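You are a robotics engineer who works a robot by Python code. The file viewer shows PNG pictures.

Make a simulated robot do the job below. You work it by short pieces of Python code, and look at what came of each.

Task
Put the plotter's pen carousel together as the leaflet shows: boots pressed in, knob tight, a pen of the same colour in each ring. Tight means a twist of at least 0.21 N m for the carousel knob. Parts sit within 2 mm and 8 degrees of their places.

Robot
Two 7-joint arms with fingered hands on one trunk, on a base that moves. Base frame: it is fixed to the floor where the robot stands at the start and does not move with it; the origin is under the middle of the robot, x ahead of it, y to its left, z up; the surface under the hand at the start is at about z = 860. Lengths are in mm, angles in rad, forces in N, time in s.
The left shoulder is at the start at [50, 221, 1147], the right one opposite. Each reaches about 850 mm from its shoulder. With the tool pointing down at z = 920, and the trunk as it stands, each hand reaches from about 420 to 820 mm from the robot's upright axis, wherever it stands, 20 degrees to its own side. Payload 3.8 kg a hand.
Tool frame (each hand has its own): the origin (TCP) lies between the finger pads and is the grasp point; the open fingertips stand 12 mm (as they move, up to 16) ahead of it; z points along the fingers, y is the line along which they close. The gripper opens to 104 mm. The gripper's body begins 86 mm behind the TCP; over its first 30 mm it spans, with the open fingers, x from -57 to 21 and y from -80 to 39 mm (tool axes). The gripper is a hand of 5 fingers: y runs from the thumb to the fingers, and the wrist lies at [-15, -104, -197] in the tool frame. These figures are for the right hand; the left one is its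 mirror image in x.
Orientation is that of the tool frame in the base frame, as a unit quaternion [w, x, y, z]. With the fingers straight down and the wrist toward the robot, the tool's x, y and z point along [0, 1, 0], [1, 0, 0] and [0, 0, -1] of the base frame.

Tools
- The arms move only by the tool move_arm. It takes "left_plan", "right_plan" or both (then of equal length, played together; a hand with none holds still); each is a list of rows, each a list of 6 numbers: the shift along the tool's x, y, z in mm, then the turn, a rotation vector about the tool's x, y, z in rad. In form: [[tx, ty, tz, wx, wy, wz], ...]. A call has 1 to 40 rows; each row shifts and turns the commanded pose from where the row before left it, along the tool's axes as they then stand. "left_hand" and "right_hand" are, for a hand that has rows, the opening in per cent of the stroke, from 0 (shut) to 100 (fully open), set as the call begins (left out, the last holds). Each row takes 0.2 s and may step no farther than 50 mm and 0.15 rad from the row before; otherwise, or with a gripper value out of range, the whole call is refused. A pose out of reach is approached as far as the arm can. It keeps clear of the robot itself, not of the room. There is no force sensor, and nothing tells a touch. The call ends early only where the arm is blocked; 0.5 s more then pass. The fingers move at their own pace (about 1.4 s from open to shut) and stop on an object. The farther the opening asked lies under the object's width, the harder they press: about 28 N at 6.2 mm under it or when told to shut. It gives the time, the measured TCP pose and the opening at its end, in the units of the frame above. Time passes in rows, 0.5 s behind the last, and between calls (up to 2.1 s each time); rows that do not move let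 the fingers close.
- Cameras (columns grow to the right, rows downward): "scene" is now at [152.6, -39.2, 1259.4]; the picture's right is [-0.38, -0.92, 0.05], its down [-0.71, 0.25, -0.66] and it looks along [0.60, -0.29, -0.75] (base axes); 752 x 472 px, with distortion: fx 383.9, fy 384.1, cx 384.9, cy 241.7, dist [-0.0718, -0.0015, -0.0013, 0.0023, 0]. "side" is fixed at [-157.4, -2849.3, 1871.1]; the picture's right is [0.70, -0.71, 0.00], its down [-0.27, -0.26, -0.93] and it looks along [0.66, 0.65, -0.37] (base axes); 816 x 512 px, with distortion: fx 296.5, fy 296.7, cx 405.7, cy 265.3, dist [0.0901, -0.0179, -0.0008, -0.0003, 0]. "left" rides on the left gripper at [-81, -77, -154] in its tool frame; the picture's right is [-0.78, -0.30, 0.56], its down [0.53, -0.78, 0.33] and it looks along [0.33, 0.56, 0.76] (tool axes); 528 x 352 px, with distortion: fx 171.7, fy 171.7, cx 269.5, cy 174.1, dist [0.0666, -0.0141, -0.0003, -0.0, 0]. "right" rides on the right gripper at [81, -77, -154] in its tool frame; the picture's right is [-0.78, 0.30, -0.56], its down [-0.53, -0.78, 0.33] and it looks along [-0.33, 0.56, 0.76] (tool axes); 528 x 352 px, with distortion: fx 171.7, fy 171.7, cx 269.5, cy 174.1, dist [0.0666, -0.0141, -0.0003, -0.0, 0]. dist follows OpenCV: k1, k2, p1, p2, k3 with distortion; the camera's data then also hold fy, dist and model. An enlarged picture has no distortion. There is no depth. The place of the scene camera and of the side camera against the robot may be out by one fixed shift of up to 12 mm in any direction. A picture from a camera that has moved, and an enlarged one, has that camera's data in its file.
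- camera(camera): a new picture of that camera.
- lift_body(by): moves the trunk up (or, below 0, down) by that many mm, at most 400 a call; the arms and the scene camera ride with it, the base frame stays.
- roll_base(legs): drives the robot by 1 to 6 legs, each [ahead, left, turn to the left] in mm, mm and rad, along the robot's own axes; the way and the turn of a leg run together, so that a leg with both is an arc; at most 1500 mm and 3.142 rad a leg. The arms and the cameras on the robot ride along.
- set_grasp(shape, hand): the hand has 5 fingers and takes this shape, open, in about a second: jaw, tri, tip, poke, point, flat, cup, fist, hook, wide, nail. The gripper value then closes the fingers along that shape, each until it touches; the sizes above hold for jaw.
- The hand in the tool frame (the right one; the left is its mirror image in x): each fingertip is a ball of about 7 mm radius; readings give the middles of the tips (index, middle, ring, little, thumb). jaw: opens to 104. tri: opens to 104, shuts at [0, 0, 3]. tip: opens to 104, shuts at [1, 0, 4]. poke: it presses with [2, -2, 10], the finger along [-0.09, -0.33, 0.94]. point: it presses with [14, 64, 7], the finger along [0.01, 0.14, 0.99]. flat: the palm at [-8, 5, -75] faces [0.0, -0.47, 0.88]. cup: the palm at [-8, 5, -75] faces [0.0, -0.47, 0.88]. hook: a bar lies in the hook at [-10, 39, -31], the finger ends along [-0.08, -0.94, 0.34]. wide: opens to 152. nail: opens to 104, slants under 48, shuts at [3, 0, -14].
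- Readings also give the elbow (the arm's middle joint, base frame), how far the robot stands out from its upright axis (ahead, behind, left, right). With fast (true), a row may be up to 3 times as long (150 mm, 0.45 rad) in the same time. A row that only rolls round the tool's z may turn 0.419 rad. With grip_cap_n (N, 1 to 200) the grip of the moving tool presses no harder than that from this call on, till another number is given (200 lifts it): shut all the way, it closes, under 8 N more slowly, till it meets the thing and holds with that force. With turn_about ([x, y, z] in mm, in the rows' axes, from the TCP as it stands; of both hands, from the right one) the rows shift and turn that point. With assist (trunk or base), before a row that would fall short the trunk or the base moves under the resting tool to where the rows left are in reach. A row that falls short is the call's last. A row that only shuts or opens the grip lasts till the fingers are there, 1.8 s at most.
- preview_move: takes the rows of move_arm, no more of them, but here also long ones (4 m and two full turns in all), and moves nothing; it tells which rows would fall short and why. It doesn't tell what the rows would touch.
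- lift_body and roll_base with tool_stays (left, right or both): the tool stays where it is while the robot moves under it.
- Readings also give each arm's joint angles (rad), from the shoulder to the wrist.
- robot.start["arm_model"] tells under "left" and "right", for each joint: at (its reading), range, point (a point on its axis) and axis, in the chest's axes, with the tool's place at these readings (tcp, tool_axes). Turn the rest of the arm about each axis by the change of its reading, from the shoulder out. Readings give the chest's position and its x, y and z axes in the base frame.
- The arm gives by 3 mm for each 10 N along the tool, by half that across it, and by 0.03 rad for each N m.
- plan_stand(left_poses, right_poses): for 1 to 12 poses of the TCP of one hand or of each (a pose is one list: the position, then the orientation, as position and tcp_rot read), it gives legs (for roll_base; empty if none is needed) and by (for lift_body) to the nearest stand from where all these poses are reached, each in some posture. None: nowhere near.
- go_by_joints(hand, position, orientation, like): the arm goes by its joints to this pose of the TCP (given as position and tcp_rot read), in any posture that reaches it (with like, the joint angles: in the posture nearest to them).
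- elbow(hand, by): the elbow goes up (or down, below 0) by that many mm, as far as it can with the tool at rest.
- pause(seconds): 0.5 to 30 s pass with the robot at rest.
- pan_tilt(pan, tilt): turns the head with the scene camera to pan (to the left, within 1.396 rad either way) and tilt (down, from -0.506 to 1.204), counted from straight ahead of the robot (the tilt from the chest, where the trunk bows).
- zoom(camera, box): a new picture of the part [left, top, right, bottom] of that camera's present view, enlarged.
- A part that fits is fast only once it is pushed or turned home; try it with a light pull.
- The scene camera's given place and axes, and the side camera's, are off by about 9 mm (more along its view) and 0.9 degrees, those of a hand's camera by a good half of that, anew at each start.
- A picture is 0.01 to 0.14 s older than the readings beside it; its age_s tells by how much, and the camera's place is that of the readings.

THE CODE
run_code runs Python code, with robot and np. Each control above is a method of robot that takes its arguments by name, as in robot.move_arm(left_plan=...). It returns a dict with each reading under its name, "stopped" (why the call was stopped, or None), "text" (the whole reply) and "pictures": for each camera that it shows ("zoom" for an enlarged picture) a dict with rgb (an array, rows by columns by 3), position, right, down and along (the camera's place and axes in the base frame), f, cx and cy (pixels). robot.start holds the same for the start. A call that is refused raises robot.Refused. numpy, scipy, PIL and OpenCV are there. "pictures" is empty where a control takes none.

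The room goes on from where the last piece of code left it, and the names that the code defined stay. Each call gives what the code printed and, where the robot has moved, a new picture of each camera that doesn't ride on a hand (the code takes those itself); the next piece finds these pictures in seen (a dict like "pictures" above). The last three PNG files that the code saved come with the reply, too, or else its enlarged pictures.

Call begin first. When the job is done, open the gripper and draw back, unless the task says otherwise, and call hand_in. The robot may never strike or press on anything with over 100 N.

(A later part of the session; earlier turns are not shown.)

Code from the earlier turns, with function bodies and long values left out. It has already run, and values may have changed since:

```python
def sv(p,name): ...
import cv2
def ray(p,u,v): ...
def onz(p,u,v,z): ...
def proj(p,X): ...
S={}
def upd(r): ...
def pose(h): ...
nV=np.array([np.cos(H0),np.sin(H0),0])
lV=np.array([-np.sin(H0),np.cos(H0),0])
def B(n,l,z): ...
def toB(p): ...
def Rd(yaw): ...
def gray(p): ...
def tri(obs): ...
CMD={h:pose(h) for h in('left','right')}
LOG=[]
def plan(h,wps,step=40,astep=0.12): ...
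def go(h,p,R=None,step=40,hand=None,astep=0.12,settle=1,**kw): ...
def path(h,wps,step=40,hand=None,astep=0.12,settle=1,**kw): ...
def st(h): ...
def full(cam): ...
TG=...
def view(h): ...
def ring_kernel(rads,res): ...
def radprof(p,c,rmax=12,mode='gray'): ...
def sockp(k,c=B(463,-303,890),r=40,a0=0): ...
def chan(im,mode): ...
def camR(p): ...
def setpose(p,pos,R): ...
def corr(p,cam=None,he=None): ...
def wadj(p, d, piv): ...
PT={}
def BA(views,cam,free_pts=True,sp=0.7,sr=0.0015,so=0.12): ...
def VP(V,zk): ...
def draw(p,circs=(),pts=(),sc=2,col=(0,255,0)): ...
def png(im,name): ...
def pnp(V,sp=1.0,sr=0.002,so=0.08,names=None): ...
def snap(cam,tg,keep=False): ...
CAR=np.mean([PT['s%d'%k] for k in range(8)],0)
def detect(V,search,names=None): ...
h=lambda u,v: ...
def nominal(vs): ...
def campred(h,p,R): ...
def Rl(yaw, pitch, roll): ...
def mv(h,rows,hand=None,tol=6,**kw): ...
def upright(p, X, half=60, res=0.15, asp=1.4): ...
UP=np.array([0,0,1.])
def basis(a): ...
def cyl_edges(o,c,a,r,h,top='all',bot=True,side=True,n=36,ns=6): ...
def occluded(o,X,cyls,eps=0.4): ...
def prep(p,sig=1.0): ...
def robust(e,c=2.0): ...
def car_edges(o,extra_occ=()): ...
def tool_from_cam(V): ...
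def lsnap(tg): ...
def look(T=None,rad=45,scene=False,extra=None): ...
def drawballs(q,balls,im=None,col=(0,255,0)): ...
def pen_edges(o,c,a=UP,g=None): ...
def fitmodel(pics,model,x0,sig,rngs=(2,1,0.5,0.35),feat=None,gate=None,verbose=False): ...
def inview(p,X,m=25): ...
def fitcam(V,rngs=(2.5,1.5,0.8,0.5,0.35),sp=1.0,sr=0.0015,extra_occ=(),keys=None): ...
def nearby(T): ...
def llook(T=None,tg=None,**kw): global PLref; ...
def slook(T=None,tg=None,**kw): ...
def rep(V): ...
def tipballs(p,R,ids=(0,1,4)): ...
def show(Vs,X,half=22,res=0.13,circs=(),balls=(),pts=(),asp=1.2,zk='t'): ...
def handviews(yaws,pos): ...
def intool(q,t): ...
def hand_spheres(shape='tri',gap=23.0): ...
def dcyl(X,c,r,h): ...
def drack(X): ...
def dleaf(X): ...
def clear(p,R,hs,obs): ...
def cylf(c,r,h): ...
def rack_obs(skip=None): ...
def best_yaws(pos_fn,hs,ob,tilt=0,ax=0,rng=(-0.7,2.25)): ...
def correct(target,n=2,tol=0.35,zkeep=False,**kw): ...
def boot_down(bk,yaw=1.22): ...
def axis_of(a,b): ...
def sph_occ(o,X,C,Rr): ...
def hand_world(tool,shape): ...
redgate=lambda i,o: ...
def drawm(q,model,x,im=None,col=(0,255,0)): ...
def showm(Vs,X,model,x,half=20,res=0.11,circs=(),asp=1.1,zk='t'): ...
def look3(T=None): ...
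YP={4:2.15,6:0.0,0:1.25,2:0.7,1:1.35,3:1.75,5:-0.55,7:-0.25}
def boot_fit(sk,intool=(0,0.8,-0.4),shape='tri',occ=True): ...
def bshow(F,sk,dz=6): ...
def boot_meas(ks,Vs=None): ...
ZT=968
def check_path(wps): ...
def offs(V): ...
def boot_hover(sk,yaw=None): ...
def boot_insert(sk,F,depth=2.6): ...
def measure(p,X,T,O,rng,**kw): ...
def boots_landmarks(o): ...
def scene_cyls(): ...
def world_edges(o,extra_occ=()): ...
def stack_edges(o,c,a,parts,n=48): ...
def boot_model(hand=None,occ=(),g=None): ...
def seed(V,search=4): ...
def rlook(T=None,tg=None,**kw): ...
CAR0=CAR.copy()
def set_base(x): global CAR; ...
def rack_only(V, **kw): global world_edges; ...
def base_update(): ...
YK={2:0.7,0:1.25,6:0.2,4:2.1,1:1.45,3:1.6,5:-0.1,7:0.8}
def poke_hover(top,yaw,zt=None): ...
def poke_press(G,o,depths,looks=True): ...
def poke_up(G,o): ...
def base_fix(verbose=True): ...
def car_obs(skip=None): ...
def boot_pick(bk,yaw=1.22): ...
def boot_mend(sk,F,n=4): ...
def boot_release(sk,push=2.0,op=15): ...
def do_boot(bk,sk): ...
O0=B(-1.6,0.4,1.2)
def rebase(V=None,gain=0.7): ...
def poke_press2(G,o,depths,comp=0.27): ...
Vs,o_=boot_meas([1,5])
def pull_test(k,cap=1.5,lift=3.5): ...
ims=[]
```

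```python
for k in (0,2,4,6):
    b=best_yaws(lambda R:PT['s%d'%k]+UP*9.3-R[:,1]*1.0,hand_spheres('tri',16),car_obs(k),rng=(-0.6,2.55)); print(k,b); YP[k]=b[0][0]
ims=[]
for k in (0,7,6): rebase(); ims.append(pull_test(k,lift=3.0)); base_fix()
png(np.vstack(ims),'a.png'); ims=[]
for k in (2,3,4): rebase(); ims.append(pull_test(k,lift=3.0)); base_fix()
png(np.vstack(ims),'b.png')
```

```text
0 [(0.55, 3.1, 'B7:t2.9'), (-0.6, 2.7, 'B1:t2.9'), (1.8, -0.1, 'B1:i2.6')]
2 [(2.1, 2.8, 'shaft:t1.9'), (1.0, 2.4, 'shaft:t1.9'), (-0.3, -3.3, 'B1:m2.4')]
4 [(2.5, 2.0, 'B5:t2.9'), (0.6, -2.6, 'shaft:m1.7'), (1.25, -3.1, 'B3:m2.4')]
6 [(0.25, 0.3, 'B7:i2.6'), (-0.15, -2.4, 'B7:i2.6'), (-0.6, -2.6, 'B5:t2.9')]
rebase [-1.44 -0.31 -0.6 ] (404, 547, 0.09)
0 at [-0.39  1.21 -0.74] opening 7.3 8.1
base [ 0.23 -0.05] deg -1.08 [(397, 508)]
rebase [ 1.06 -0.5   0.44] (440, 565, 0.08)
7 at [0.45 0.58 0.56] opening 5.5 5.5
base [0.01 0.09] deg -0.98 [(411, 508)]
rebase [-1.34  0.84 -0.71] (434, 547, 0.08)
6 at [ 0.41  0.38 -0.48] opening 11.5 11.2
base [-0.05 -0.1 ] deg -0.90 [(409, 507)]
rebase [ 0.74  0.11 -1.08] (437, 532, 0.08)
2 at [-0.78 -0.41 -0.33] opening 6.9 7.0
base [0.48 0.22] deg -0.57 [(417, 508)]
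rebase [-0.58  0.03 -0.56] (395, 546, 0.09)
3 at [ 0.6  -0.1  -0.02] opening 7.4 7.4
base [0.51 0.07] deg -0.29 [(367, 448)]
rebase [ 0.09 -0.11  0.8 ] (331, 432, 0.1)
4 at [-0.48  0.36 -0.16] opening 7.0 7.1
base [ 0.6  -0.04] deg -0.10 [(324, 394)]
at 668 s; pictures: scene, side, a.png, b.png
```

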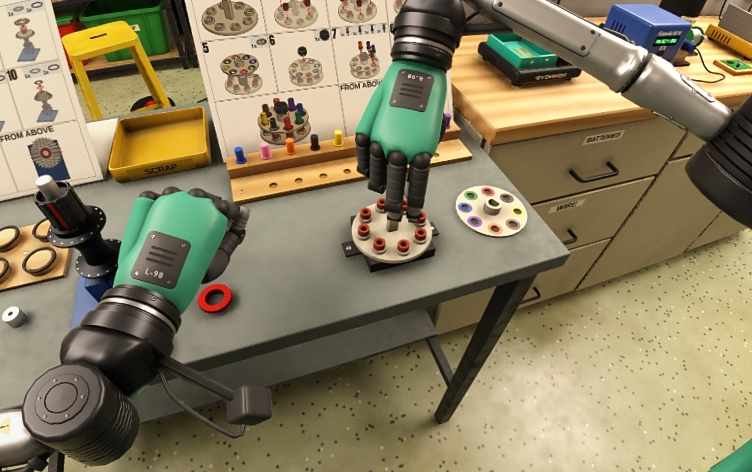

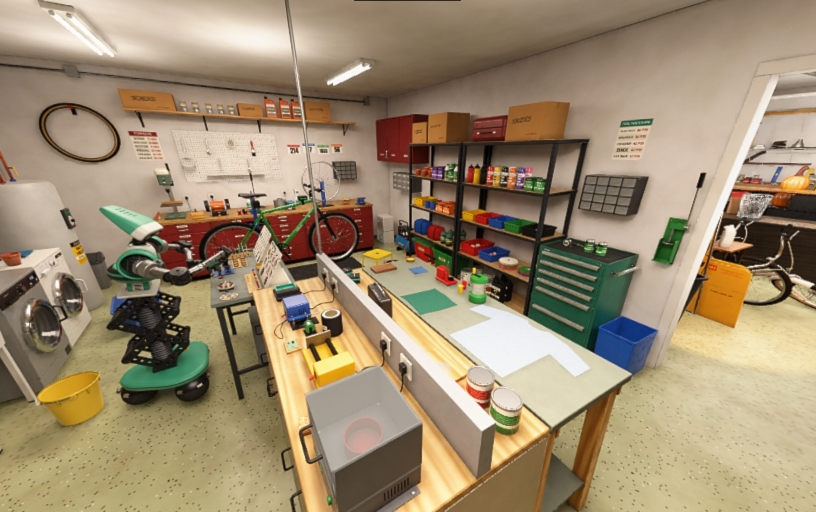

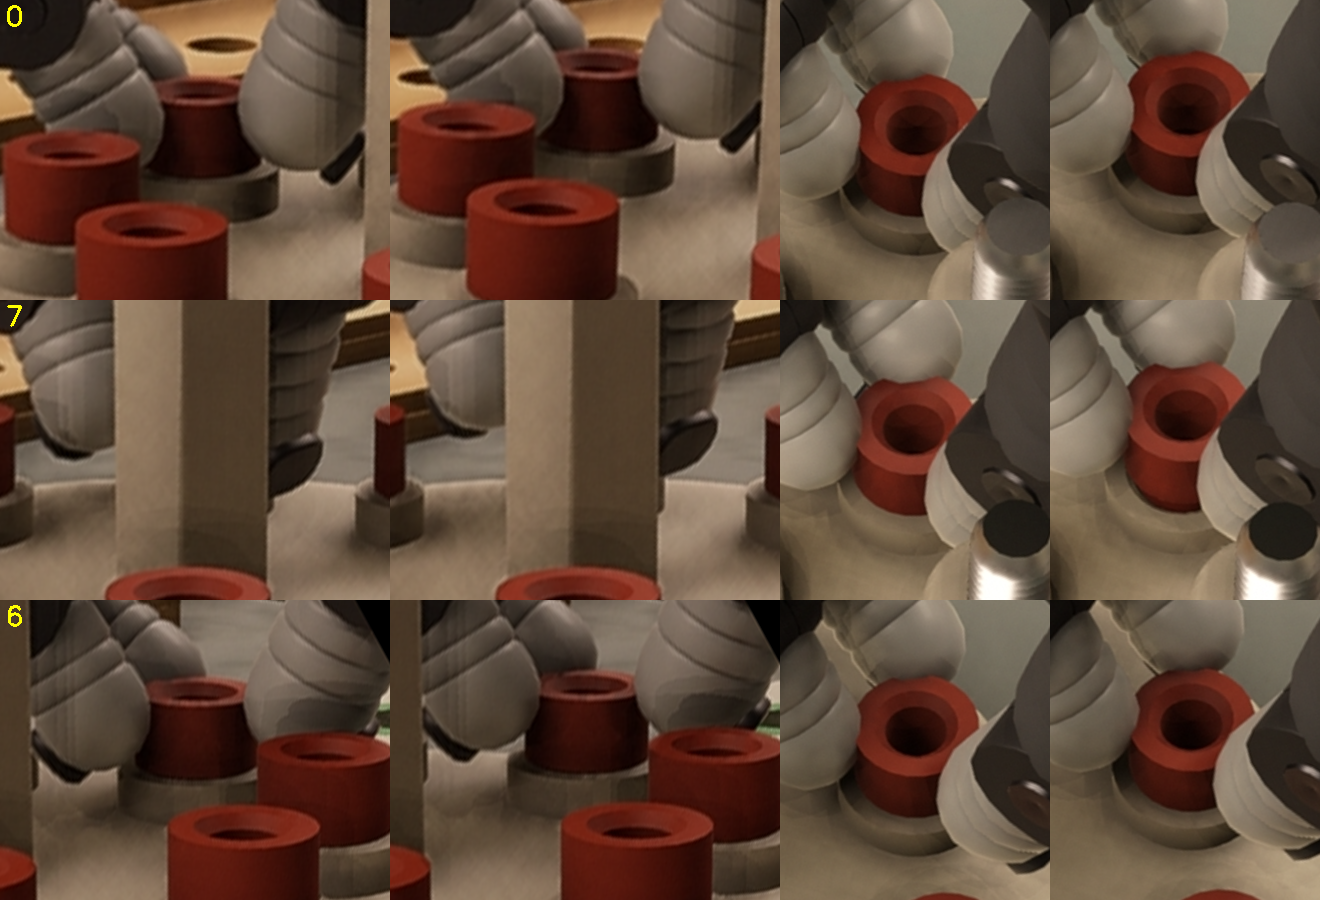

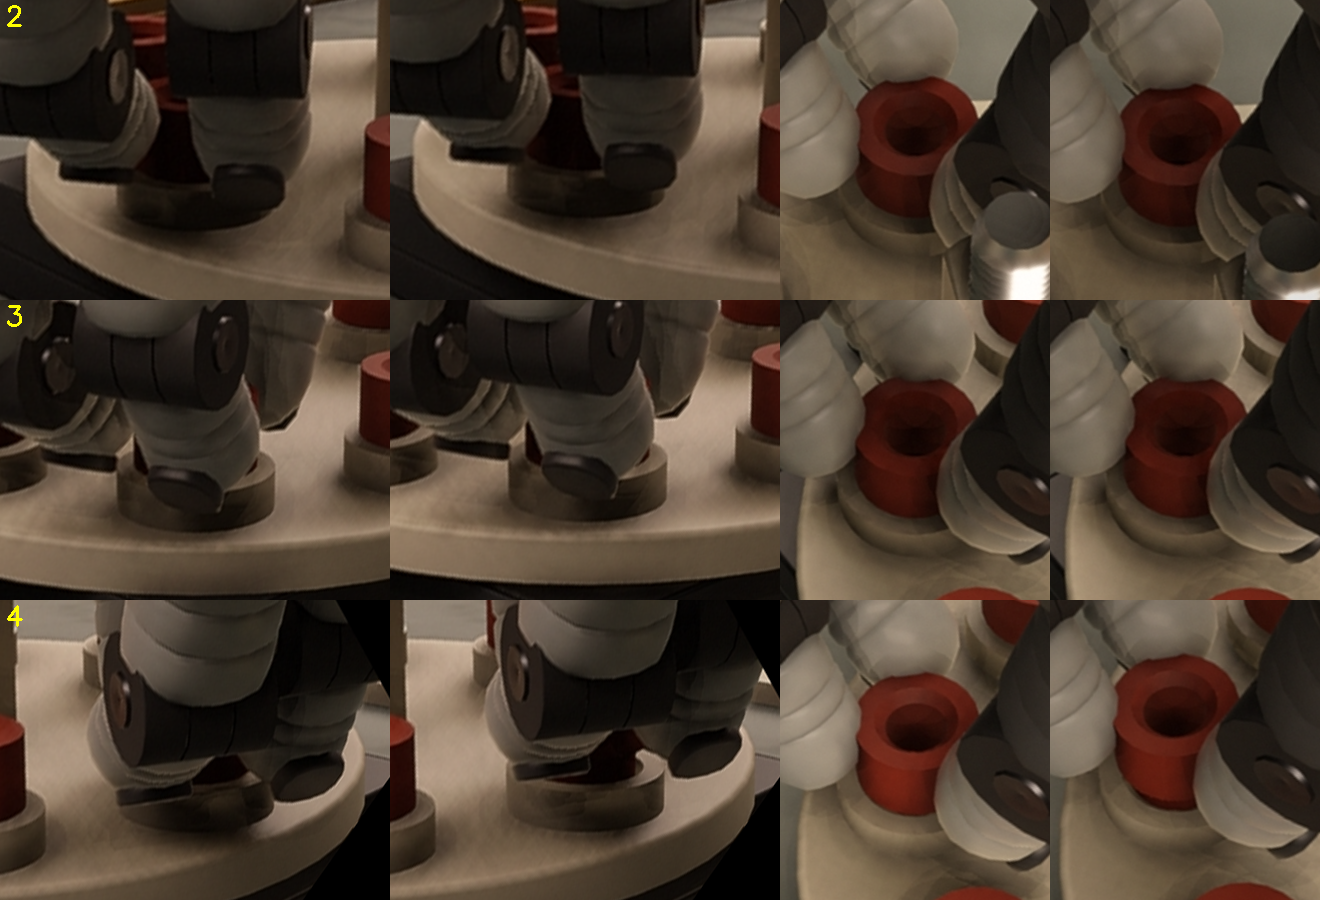

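```python
def lpic():
    V=lsnap({'car':TG['car']}); return upright(VP(V,'car'),CAR0+UP*5,36,0.15,1.7)
def lift_of(q0,q1):
    out=[]; g0,g1=gray(q0),gray(q1)
    for j in range(8):
        u,v=proj(q0,PT['s%d'%j]+UP*9)[0].astype(int); t=q0['rgb'][v-4:v+4,u-30:u+30].astype(float).mean((0,1))
        x0,y0,x1,y1=u-45,v-18,u+45,v+25
        if t[0]<1.6*t[1]: out.append(np.nan); continue
        a=q0['rgb'][y0:y1,x0:x1].astype(np.float32); b=q1['rgb'][y0-35:y1+12,max(x0-12,0):x1+12].astype(np.float32)
        res=cv2.matchTemplate(b,a,cv2.TM_CCOEFF_NORMED); _,m,_,(i,jj)=cv2.minMaxLoc(res)
        out.append((35-jj)*0.15*((PT['s%d'%j]-q0['position'])@q0['along'])/(q0['f']*0.15) if m>0.85 else np.nan)
    return np.array(out).round(1)
def grip_boot(k,cap=1.5):
    R=Rd(YP[k]); top=PT['s%d'%k]+UP*9; G=top-R[:,1]*1.0+UP*0.3; o=O0
    path('right',[(CMD['right'][0]*[1,1,0]+UP*ZT,None),(np.r_[G[:2],ZT],R),(G+UP*25-o,R,20),(G+UP*12-o,R,8)],settle=2); V=rlook(); o=(o+2*offs(V))/3
    go('right',G-o,None,step=3); V=rlook(); e=V['tool'][0]-G
    mv('right',[[0]*6]*14,hand=0,grip_cap_n=cap); print(k,'at',toB(e),'opening',S['right_opening'])
def step_test(k,n=5,d=0.7):
    q0=lpic(); z0=pose('right')[0][2]
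    for i in range(n):
        go('right',CMD['right'][0]+UP*d,None,settle=0); q=lpic(); print('  lift %.1f read %.1f'%((i+1)*d,pose('right')[0][2]-z0),lift_of(q0,q))
    go('right',CMD['right'][0]-UP*(n*d),None,step=0.8,settle=1); print('  back',lift_of(q0,lpic()))
    return np.vstack([q0['rgb'],q['rgb']])
rebase(); grip_boot(4); im1=step_test(4); im2=step_test(4)
png(np.hstack([im1,im2])[::2,::2].copy(),'a.png')
```

```text
rebase [-1.15  1.17 -0.59] (336, 460, 0.11)
4 at [ 0.25 -0.87 -0.66] opening 5.1
  lift 0.7 read 0.1 [ 0.  0.  0.  0. nan nan nan nan]
  lift 1.4 read 1.4 [ 0.  0.  0.  0. nan nan nan nan]
  lift 2.1 read 1.8 [ 0.  0.  0.  0. nan nan nan nan]
  lift 2.8 read 3.8 [ 0.  0.  0.  0. nan nan nan nan]
  lift 3.5 read 3.9 [ 0.  0.  0.  0. nan nan nan nan]
  back [ 0.  0.  0.  0. nan nan nan nan]
  lift 0.7 read 0.8 [ 0.  0.  0.  0. nan nan nan nan]
  lift 1.4 read 0.8 [ 0.  0.  0.  0. nan nan nan nan]
  lift 2.1 read 0.9 [ 0.  0.  0.  0. nan nan nan nan]
  lift 2.8 read 1.1 [ 0.  0.  0.  0. nan nan nan nan]
  lift 3.5 read 1.3 [0.2 0.2 0.  0.  nan nan nan nan]
  back [ 0.  0.  0.  0. nan nan nan nan]
at 682 s; pictures: scene, side, a.png
```

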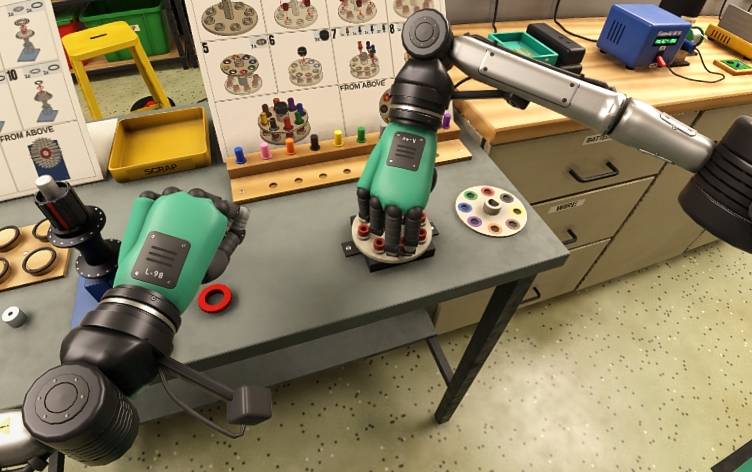

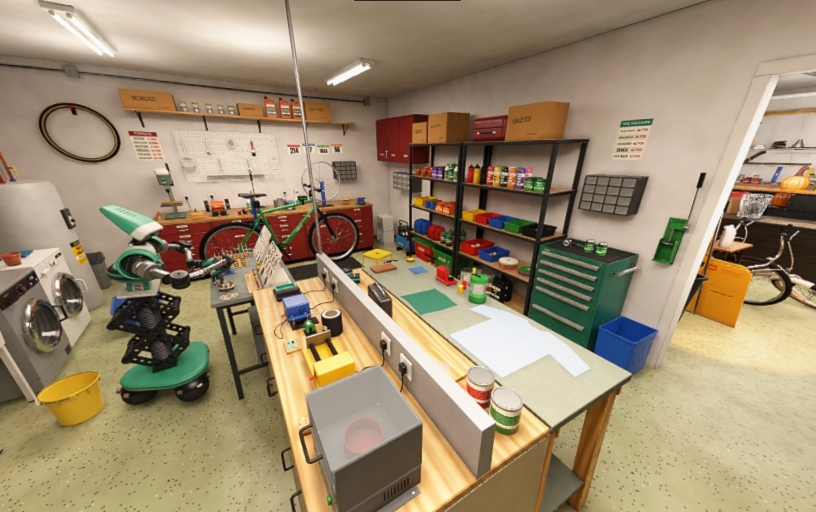

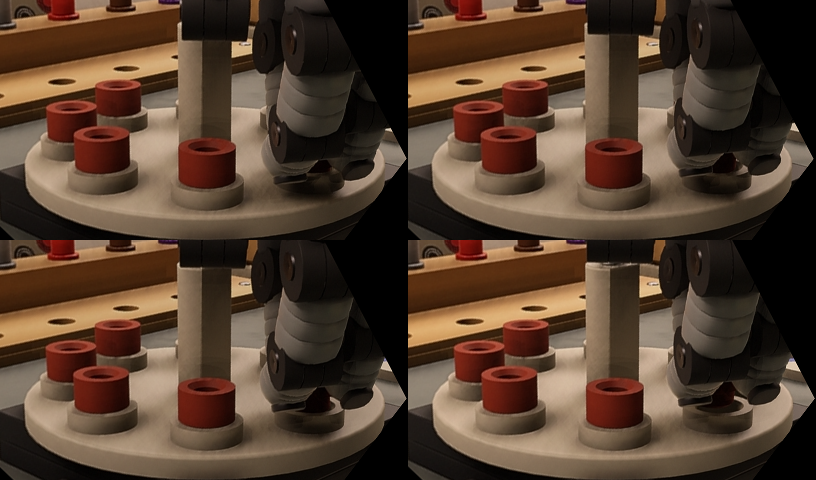

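```python
go('right',CMD['right'][0]-UP*1.0,None)
def ungrip():
    mv('right',[[0]*6]*3,hand=16,grip_cap_n=10)
    path('right',[(CMD['right'][0]+UP*12,None,4),(CMD['right'][0]*[1,1,0]+UP*975,None,20)],settle=1)
ungrip(); go('right',CAR+B(70,-10,90),Rd(1.2),settle=2); base_fix(); rebase(); Vs,o_=boot_meas([4,7])
assert all(o_[k][0][2]-PT['s%d'%k][2]<10.5 for k in (4,7))
upd(robot.set_grasp(shape='poke',hand='right')); mv('right',[[0]*6]*3); ims=[]
def press(k,depths=(3,12)):
    G,o,V=poke_hover(PT['s%d'%k]+UP*9,YK[k]); print('boot',k); V=poke_press2(G,o,depths,comp=0.12); im=show([slook(),V],PT['s%d'%k]+UP*8,16,0.16); poke_up(G,o)
    go('right',CMD['right'][0]*[1,1,0]+UP*975,None); base_fix(False); rebase(); return im
for k in (4,3,2,1,0,7,6,5): ims.append(press(k))
png(np.vstack([np.hstack(ims[i:i+2]) for i in (0,2,4,6)]),'a.png')
```

```text
base [ 0.49 -0.28] deg 0.21 [(419, 508)]
rebase [-0.   -0.16 -0.89] (450, 606, 0.1)
boot 4 top-socket [-0.08  0.03  8.75] tilt [-0.04  0.01] sdz 0.10 [(25, 41), (41, 41), (35, 42)]
boot 7 top-socket [0.06 0.17 8.73] tilt [-0.04 -0.01] sdz 0.12 [(0, 0), (37, 38), (42, 42)]
boot 4
over 3 true [-1.15  0.74 -1.17] give(tool axes) [ 0.62  1.1  -1.83] force~6 N (253, 498, 0.1) tip [2.3, 0.4, 2.6]
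over 12 true [-1.5   2.19 -1.93] give(tool axes) [  0.19   1.44 -10.07] force~34 N (257, 498, 0.11) tip [3.0, -2.1, 1.9]
rebase [ 0.55 -1.47  0.76] (388, 523, 0.09)
boot 3
over 3 true [-1.05  0.22 -0.8 ] give(tool axes) [ 1.04  0.13 -2.2 ] force~7 N (289, 502, 0.1) tip [2.5, 0.4, 2.8]
over 12 true [-0.54  3.55 -1.97] give(tool axes) [  0.43   2.37 -10.03] force~33 N (283, 504, 0.09) tip [3.4, -3.0, 2.2]
rebase [0.27 0.77 0.12] (410, 529, 0.1)
boot 2
over 3 true [ 0.31  0.5  -1.88] give(tool axes) [ 0.19  0.44 -1.12] force~4 N (287, 552, 0.09) tip [3.6, -1.8, 1.9]
over 12 true [ 1.26  1.11 -2.29] give(tool axes) [ 0.04  0.48 -9.71] force~32 N (277, 569, 0.1) tip [2.6, -2.4, 1.7]
rebase [-0.91 -1.83  0.3 ] (408, 528, 0.09)
boot 1
over 3 true [-0.58  1.32 -1.08] give(tool axes) [ 0.74  1.12 -1.92] force~6 N (383, 527, 0.1) tip [1.9, 0.0, 2.7]
over 12 true [-0.02  2.83 -2.36] give(tool axes) [ 0.36  1.6  -9.64] force~32 N (362, 527, 0.11) tip [2.3, -1.8, 2.3]
rebase [0.65 0.66 0.04] (399, 550, 0.11)
boot 0
over 3 true [-0.67  0.07 -0.95] give(tool axes) [ 0.66 -0.26 -2.05] force~7 N (385, 525, 0.1) tip [1.7, 0.5, 3.3]
over 12 true [ 0.53  2.34 -1.81] give(tool axes) [  0.24   1.19 -10.19] force~34 N (372, 525, 0.1) tip [2.8, -1.4, 1.4]
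rebase [ 0.03 -0.08 -0.51] (395, 583, 0.1)
boot 7
over 3 true [-0.41  0.83 -1.38] give(tool axes) [ 0.88  0.19 -1.62] force~5 N (394, 523, 0.1) tip [1.2, 0.6, 3.6]
over 12 true [ 1.05  2.65 -3.15] give(tool axes) [ 1.09  1.43 -8.85] force~30 N (384, 522, 0.1) tip [2.8, -1.9, 1.8]
rebase [-0.6  -0.56 -0.26] (418, 575, 0.09)
boot 6
over 3 true [ 0.73  0.26 -1.58] give(tool axes) [ 0.11  0.64 -1.42] force~5 N (409, 514, 0.09) tip [2.0, -1.1, 3.4]
over 12 true [ 1.79  0.42 -1.9 ] give(tool axes) [  0.06   0.63 -10.1 ] force~34 N (387, 512, 0.08) tip [2.0, -1.1, 3.4]
rebase [-0.24  0.04  1.34] (409, 536, 0.08)
boot 5
over 3 true [ 0.74  0.12 -0.98] give(tool axes) [ 0.19  0.61 -2.02] force~7 N (367, 504, 0.09) tip [2.2, 1.1, 2.6]
over 12 true [ 2.14 -0.22 -1.97] give(tool axes) [ -0.01   0.95 -10.03] force~33 N (369, 503, 0.08) tip [1.2, -1.1, 3.2]
rebase [-1.02 -1.09 -0.65] (419, 528, 0.08)
at 778 s; pictures: scene, side, a.png
```

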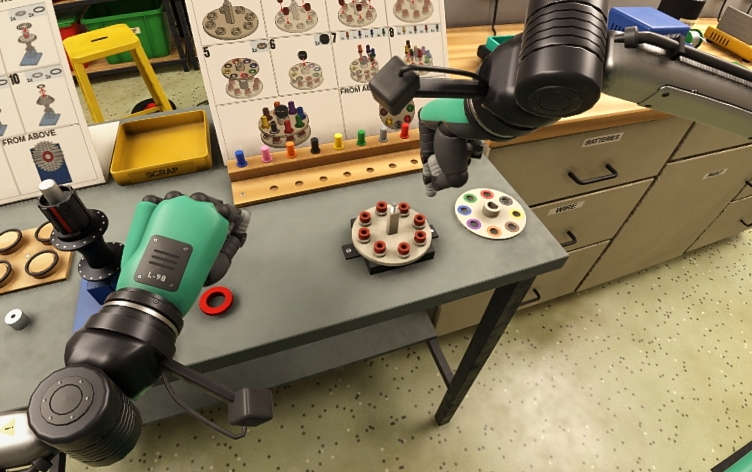

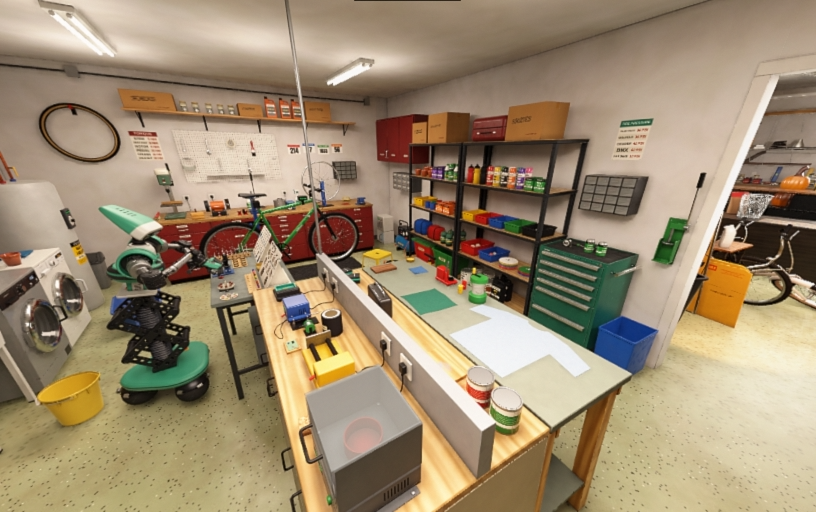

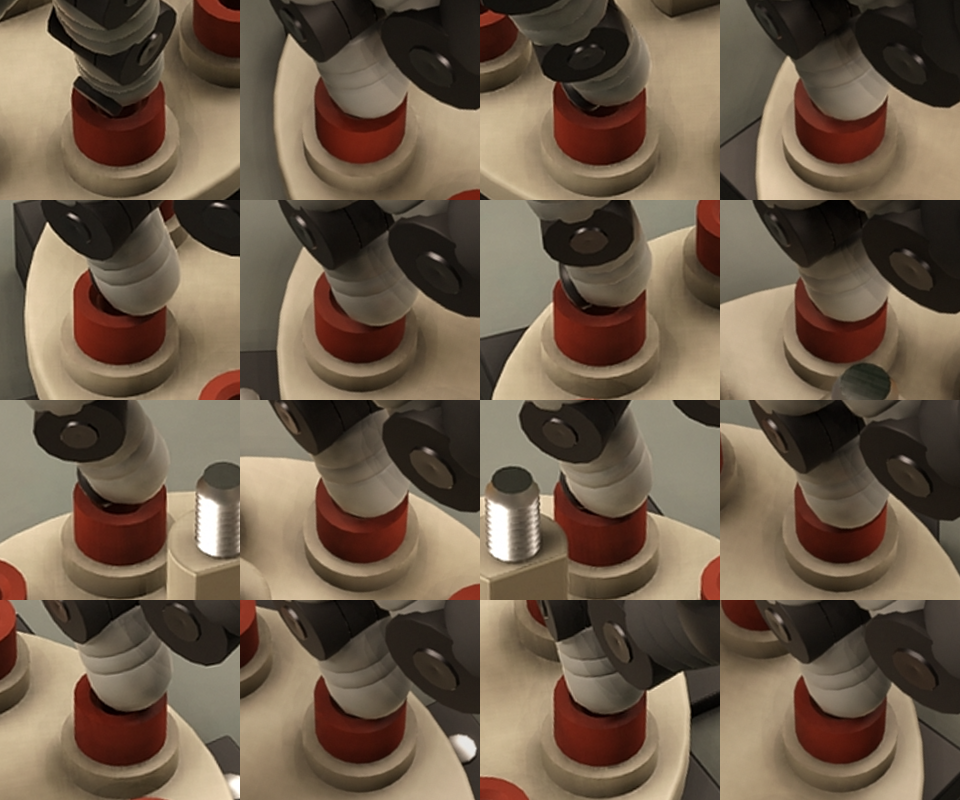

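```python
upd(robot.set_grasp(shape='tri',hand='right')); mv('right',[[0]*6]*7,hand=16,grip_cap_n=10)
def gentle(k,n=5,d=0.5):
    grip_boot(k,cap=1.2); q0=lpic(); tot=0
    for i in range(n):
        go('right',CMD['right'][0]+UP*d,None,settle=0); tot+=d; L=lift_of(q0,lpic()); print('  lift %.1f'%tot,L)
        if np.nanmax(L)>=0.45: break
    go('right',CMD['right'][0]-UP*(tot+0.3),None,step=0.8,settle=1); ungrip(); base_fix(False); rebase()
gentle(7); gentle(4)
png(lpic()['rgb'],'a.png')
```

```text
7 at [ 0.1   1.16 -0.06] opening 6.3
  lift 0.5 [ 0.  0.  0.  0.  0.  0.  0. nan]
  lift 1.0 [0.2 0.2 0.1 0.  0.  0.  0.  nan]
  lift 1.5 [ 0.   0.   0.  -0.1 -0.1 -0.2 -0.2  nan]
  lift 2.0 [1.2 0.8 0.3 0.  0.  0.3 0.8 nan]
rebase [0.11 1.26 1.01] (409, 549, 0.1)
4 at [-0.22 -0.56  0.24] opening 6.4
  lift 0.5 [ 0.  0.  0.  0. nan nan nan nan]
  lift 1.0 [ 0.  0.  0.  0. nan nan nan nan]
  lift 1.5 [0.  0.2 0.4 0.6 nan nan nan nan]
rebase [-0.44  0.09 -0.  ] (336, 469, 0.1)
at 812 s; pictures: scene, side, a.png
```

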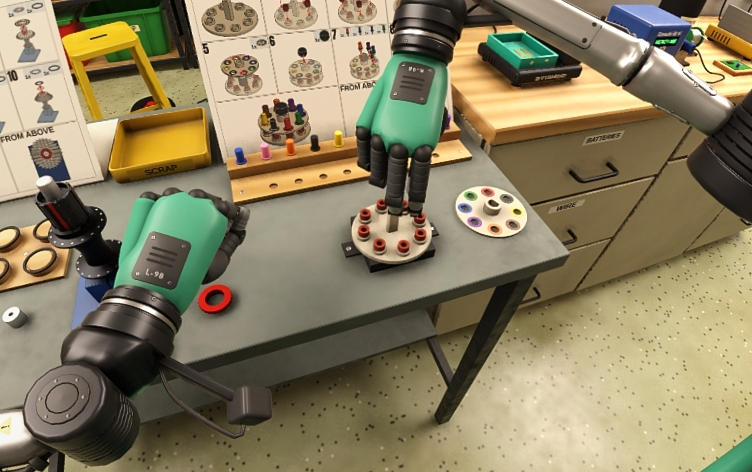

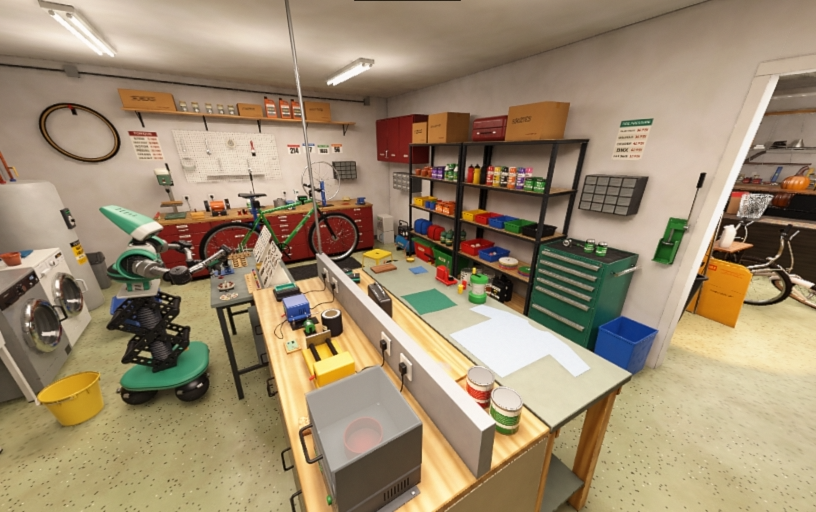

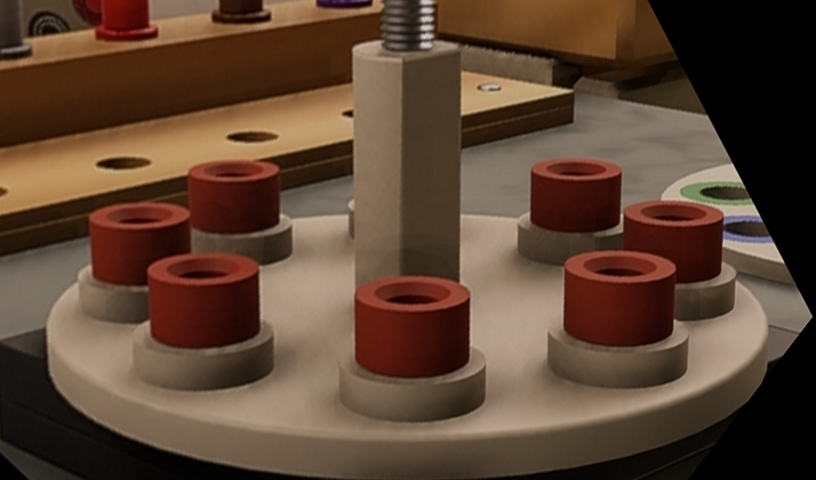

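```python
upd(robot.set_grasp(shape='poke',hand='right')); mv('right',[[0]*6]*3)
for k in (4,7): press(k)
go('right',B(470,-470,1030),Rd(0.7),settle=1); upd(robot.set_grasp(shape='tri',hand='right'))
CMD['left']=pose('left')
wps=[(B(490,-110,1020),None),(B(495,-110,1090),Rl(-0.35,0.5,0.1)),(B(480,-20,1130),Rl(-0.1,0.2,0)),(B(470,150,1130),Rd(0)),(B(470,270,1060),Rd(0))]
r=robot.preview_move(left_plan=plan('left',wps,4000,3)); print(r['text'].split('\n')[0])
if 'every row' in r['text']:
    path('left',wps,settle=2); st('left'); upd(robot.set_grasp(shape='tri',hand='left')); upd(robot.pan_tilt(pan=0.45,tilt=0.72))
    pl=corr(full('left'),'left'); png(draw(pl,[(B(466,222,885),12),(B(476,310,878),15)]),'a.png')
```

```text
boot 4
over 3 true [-0.17  0.1  -1.51] give(tool axes) [ 0.1   0.05 -1.49] force~5 N (257, 498, 0.09) tip [2.2, -1.5, 2.6]
over 12 true [-0.64  1.35 -1.61] give(tool axes) [ -0.13   0.29 -10.39] force~35 N (251, 498, 0.09) tip [3.2, -1.9, 2.8]
rebase [-0.51 -1.87  0.48] (364, 525, 0.1)
boot 7
over 3 true [ 1.01  1.8  -1.93] give(tool axes) [ 0.53  1.88 -1.07] force~4 N (384, 525, 0.12) tip [3.2, -2.1, 2.7]
over 12 true [ 1.17  1.92 -2.28] give(tool axes) [ 0.5   1.   -9.72] force~32 N (381, 524, 0.1) tip [3.2, -2.1, 2.7]
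rebase [-0.36  1.58 -0.79] (428, 576, 0.1)
every row is in reach
left t 845.6 cmdB [ 470.  270. 1060.] err [ 0.  -0.8 -3.2] [-1. -4. -0.] open 0.0 J [ 1.56  1.61 -1.1   2.03  1.44 -1.26  0.45] elb [  68.  396. 1159.]
at 848 s; pictures: scene, side, a.png
```

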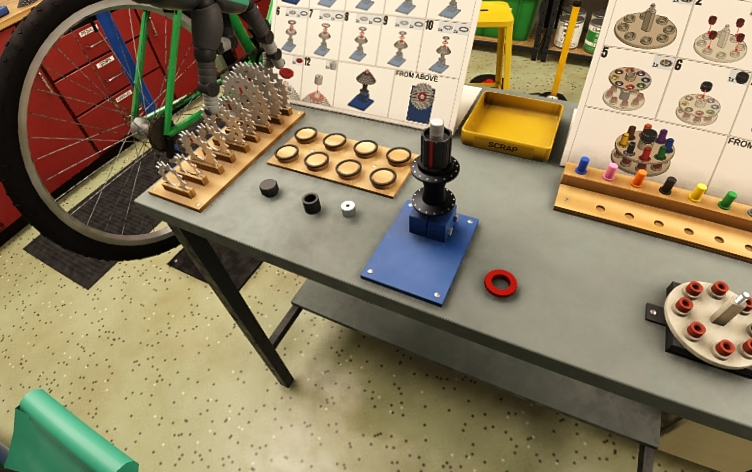

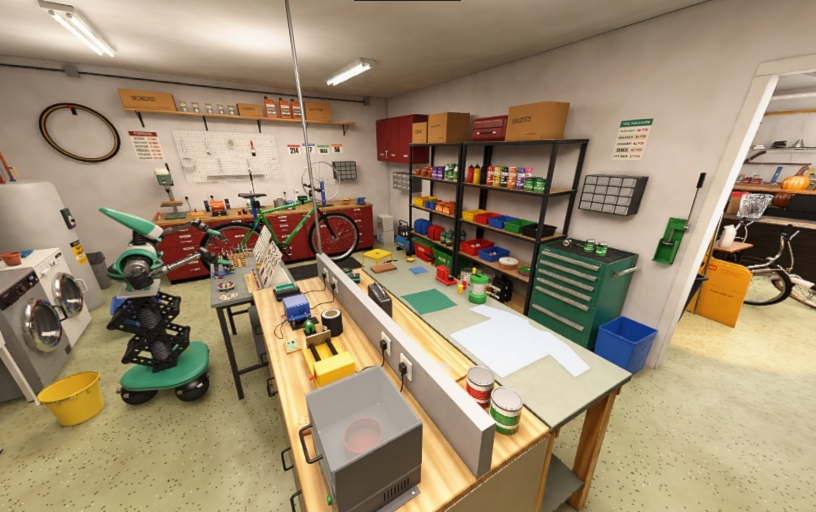

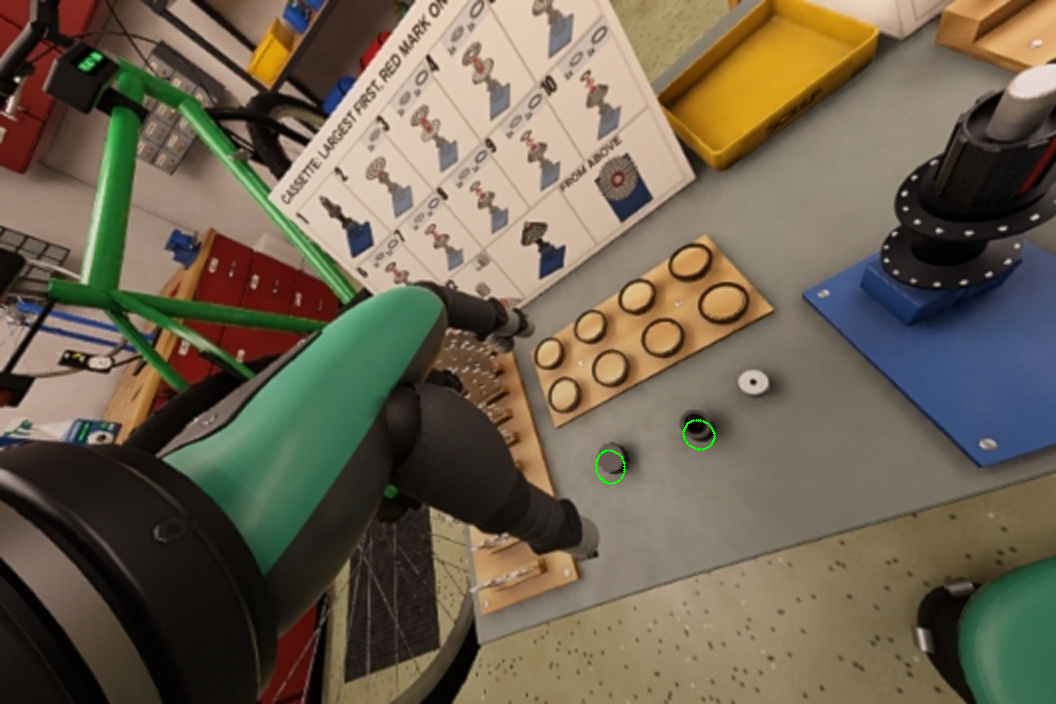

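```python
LV=[]; tg={'sp':(B(472,221,875),30),'kn':(B(483,307,872),30)}
for p,y in (((490,270,965),0),((500,300,965),-0.9),((480,230,965),0.5)):
    go('left',B(*p),Rd(y),hand=45,settle=2); st('left'); LV.append(snap('left',tg))
LV.append(snap('scene',tg))
ims=[]
for k,c,r in (('sp',B(472,221,886),12.5),('kn',B(483,307,880),15)):
    ims.append(np.hstack([draw(upright(VP(V,k),c-UP*10,26,0.16,1.0),[(c,r)],sc=1) for V in LV]))
png(np.vstack(ims),'a.png')
```

```text
left t 849.6 cmdB [490. 270. 965.] err [-1.1 -2.1 -1.6] [-1. -4. -0.] open 44.3 J [ 1.4   1.6  -1.22  2.03  1.29 -1.01  0.52] elb [  72.  396. 1150.]
left t 852.2 cmdB [500. 300. 965.] err [ 0.4  0.2 -1.3] [-2. -5. -0.] open 46.7 J [ 1.38  1.44 -1.16  1.52  2.01 -1.21 -0.9 ] elb [ 119.  386. 1138.]
left t 855.8 cmdB [480. 230. 965.] err [ 1.3 -0.8 -3.5] [ 3. -8.  0.] open 46.7 J [ 1.32  1.44 -1.12  2.18  0.95 -1.42  1.25] elb [ 115.  388. 1136.]
at 856 s; pictures: scene, side, a.png
```

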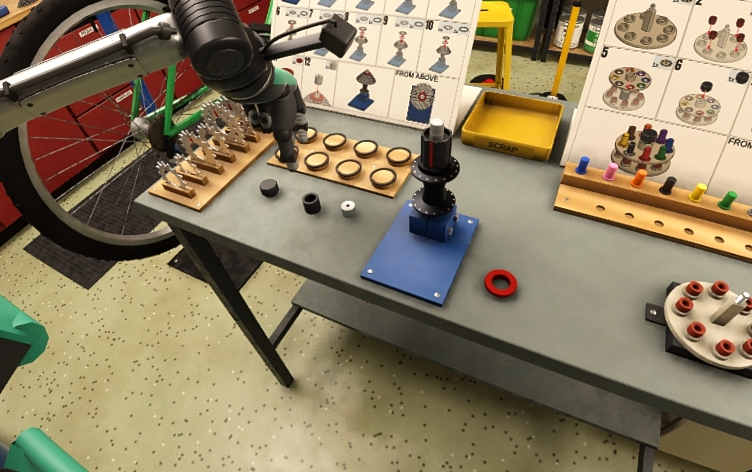

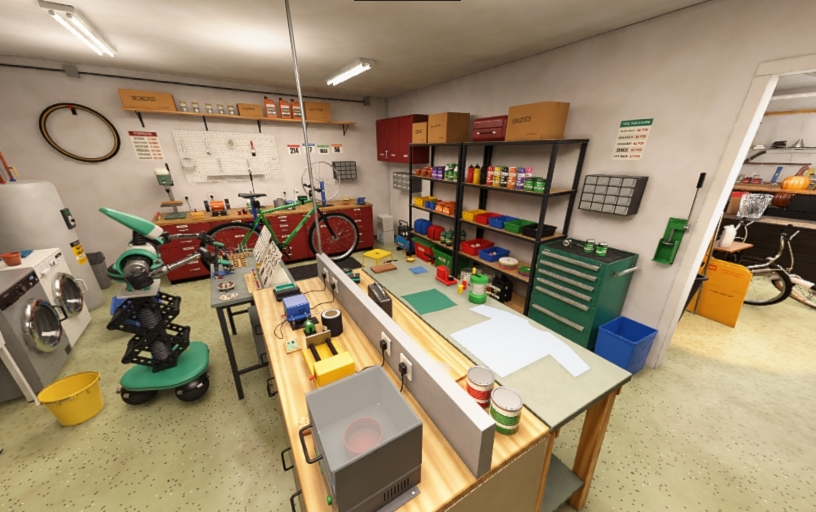

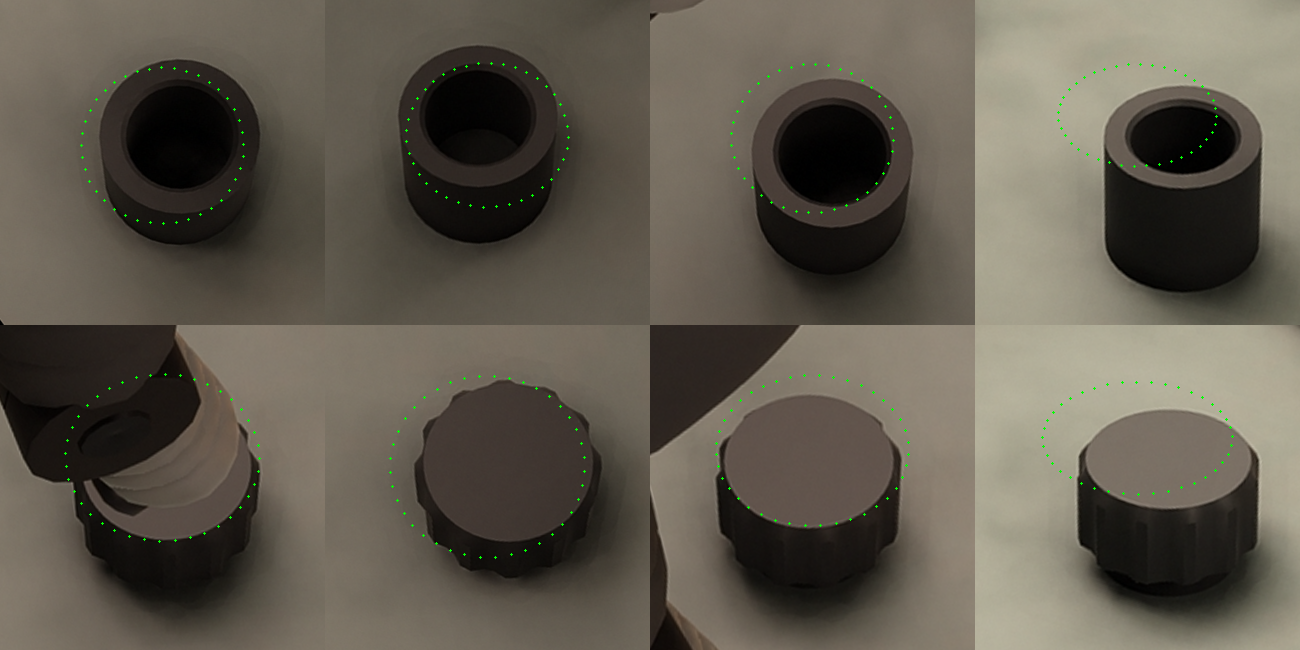

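```python
Qs=[upright(VP(V,'sp'),B(472,221,876),26,0.16,1.0) for V in LV]; Qk=[upright(VP(V,'kn'),B(483,307,870),26,0.16,1.0) for V in LV]
Xs,e=tri([(Qs[0],180,136),(Qs[1],153,116),(Qs[2],183,151)]); print(toB(Xs),e)
Xk,e=tri([(Qk[1],182,136),(Qk[2],159,136),(Qk[0],167,140)]); print(toB(Xk),e)
# heights from the head camera's oblique view
for q,top,bot,r in ((Qs[3],(208,137),(207,291),12.5),(Qk[3],(193,134),(193,272),11)):
    for z in (884,886,888):
        X=onz(q,*top,z); d=(q['position']-X)*[1,1,0]; d/=np.linalg.norm(d); o,v=ray(q,*bot); F_=X+d*r; t=((F_-o)@d)/(v@d); print(z,toB(X),'height',z-(o+t*v)[2])
SPOT_S=B(410,-205,0); SPOT_K=B(545,-205,0)
for sp in (SPOT_S,SPOT_K):
  for y in (0,-0.5,-1.0):
    wps=[(B(475,222,1080),Rd(0)),(B(480,20,1080),Rd(y)),(sp+UP*1080,Rd(y)),(sp+UP*875,Rd(y))]
    r=robot.preview_move(left_plan=plan('left',wps,4000,3)); print(toB(sp),y,r['text'].split('\n')[0][:150])
```

```text
[475.18 219.17 884.32] [0.42, 0.5, 0.51]
[482.37 303.9  881.6 ] [0.51, 0.63, 0.36]
884 [474.55 213.47 884.  ] height 21.542877822923856
886 [472.8 211.9 886. ] height 21.36736122436207
888 [471.04 210.33 888.  ] height 21.19184462580006
884 [479.24 295.33 884.  ] height 18.70674823270724
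886 [477.46 293.33 886.  ] height 18.560820201490515
888 [475.68 291.33 888.  ] height 18.414892170273788
[ 410. -205.    0.] 0 every row is in reach
[ 410. -205.    0.] -0.5 every row is in reach
[ 410. -205.    0.] -1.0 every row is in reach
[ 545. -205.    0.] 0 every row is in reach
[ 545. -205.    0.] -0.5 every row is in reach
[ 545. -205.    0.] -1.0 every row is in reach
at 856 s; pictures: scene, side
```

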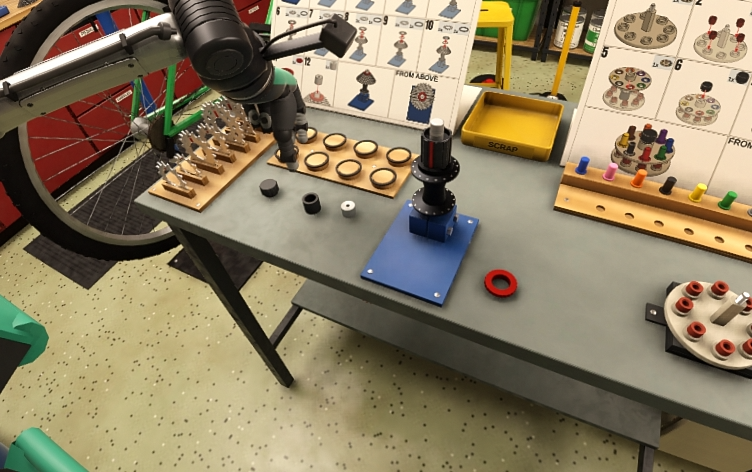

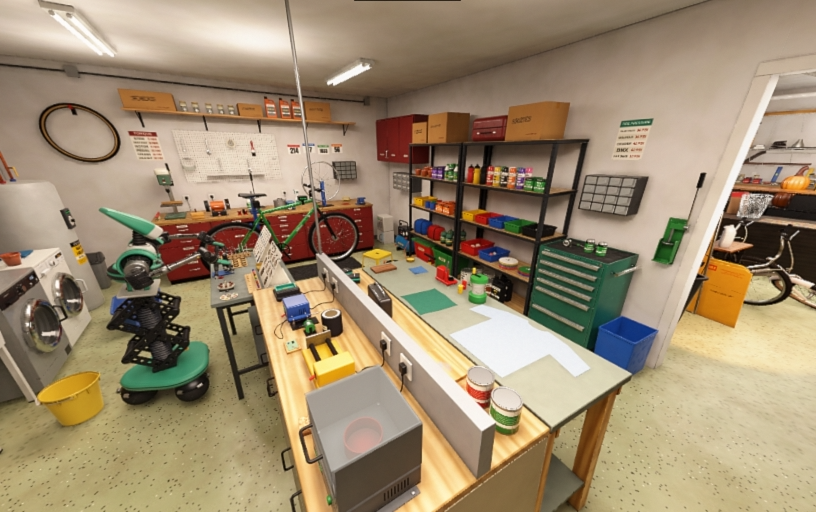

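```python
def lgo_true(P,R=None,**kw):
    go('left',P,R,**kw); e=pose('left')[0]-P
    return e
def left_pick(X,z,op=40):
    R=Rd(0); G=np.r_[X[:2],z]-R[:,1]*1.5
    go('left',np.r_[G[:2],965],R,hand=op,settle=1); es=[]
    for dz in (60,40,25): es.append(lgo_true(G+UP*dz,R,step=15))
    e=np.mean(es,0); print('mean err',toB(e))
    go('left',G-e,R,step=6,settle=2); st('left')
    V=snap('left',{'t':(G,35)}); im1=draw(upright(VP(V,'t'),G,32,0.16,1.2),[(X,12.5)],sc=1)
    return G,e,im1
G,e,im1=left_pick(Xs,876)
V=snap('scene',{'t':(G,40)}); png(np.hstack([im1,upright(VP(V,'t'),G,32,0.16,1.2)['rgb']]),'a.png')
```

```text
mean err [-0.32 -0.68 -1.6 ]
left t 861.3 cmdB [474.  219.8 877.6] err [-1.1 -0.3 -2.2] [ 3. -2.  1.] open 41.0 J [ 1.13  1.54 -1.21  2.13  0.98 -0.88  0.8 ] elb [  85.  390. 1138.]
at 861 s; pictures: scene, side, a.png
```

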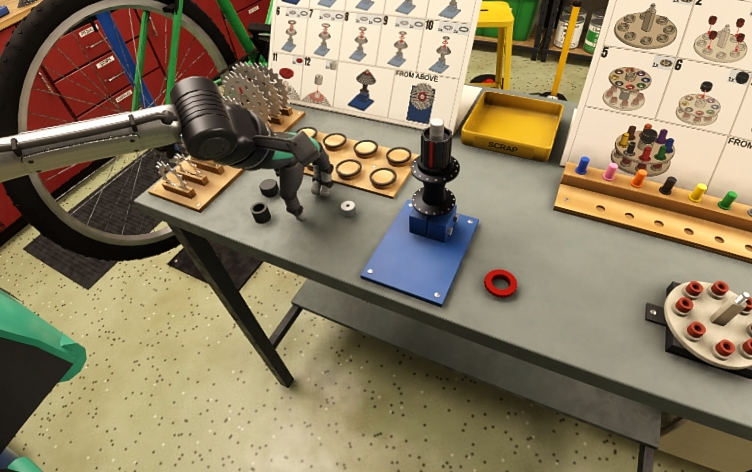

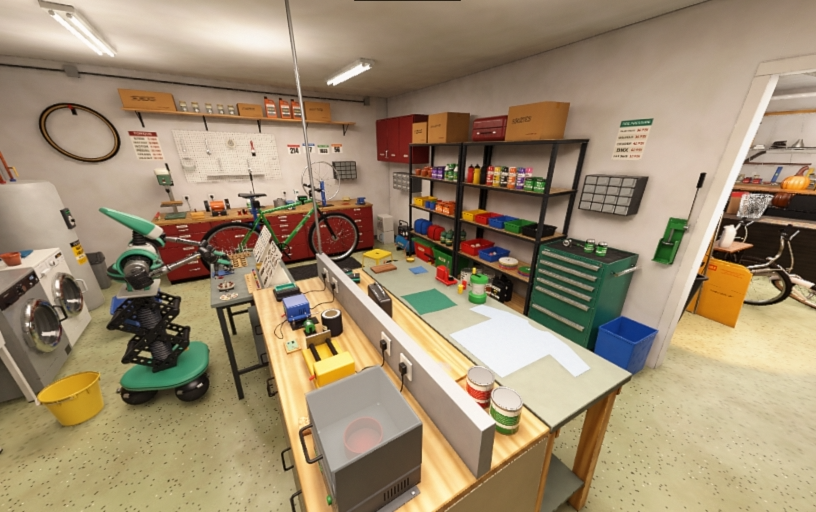

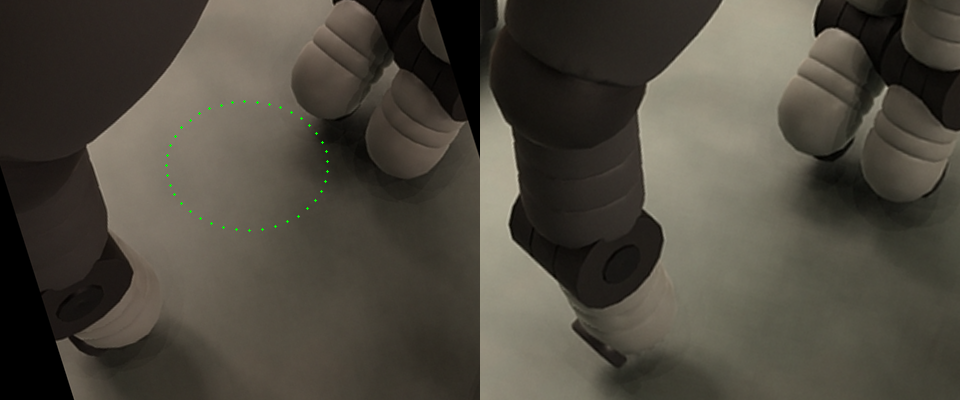

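```python
for h,c,p in LOG[-6:]: print(h,toB(c[0]),toB(p[0]-c[0]))
go('left',CMD['left'][0]*[1,1,0]+UP*965,None,step=15,settle=2)
ps=corr(full('scene'),'scene'); Xg=onz(ps,260,207,884); print(toB(Xg))
tg={'sp':(Xg-UP*10,40),'kn':(Xk-UP*10,30)}; LV=[snap('left',tg)]
go('left',np.r_[Xg[:2],965]+B(25,20,0),Rd(-0.7),settle=2); LV.append(snap('left',tg))
go('left',np.r_[Xg[:2],965]+B(25,25,0),Rd(0.2),settle=2); LV.append(snap('left',tg)); LV.append(snap('scene',tg))
Qs=[upright(VP(V,'sp'),Xg-UP*10,30,0.19,1.0) for V in LV]
png(np.hstack([q['rgb'] for q in Qs]),'a.png'); sv(LV[2]['full'],'b.png')
```

```text
left [480. 230. 965.] [ 1.27 -0.84 -3.5 ]
left [473.68 219.17 965.  ] [-0.58  0.73 -2.3 ]
left [473.68 219.17 936.  ] [-0.34 -1.16 -1.3 ]
left [473.68 219.17 916.  ] [-0.99 -0.6  -1.3 ]
left [473.68 219.17 901.  ] [ 0.38 -0.27 -2.2 ]
left [474.   219.84 877.6 ] [-1.12 -0.3  -2.2 ]
[431.67 275.04 884.  ]
at 867 s; pictures: scene, side, a.png, b.png
```

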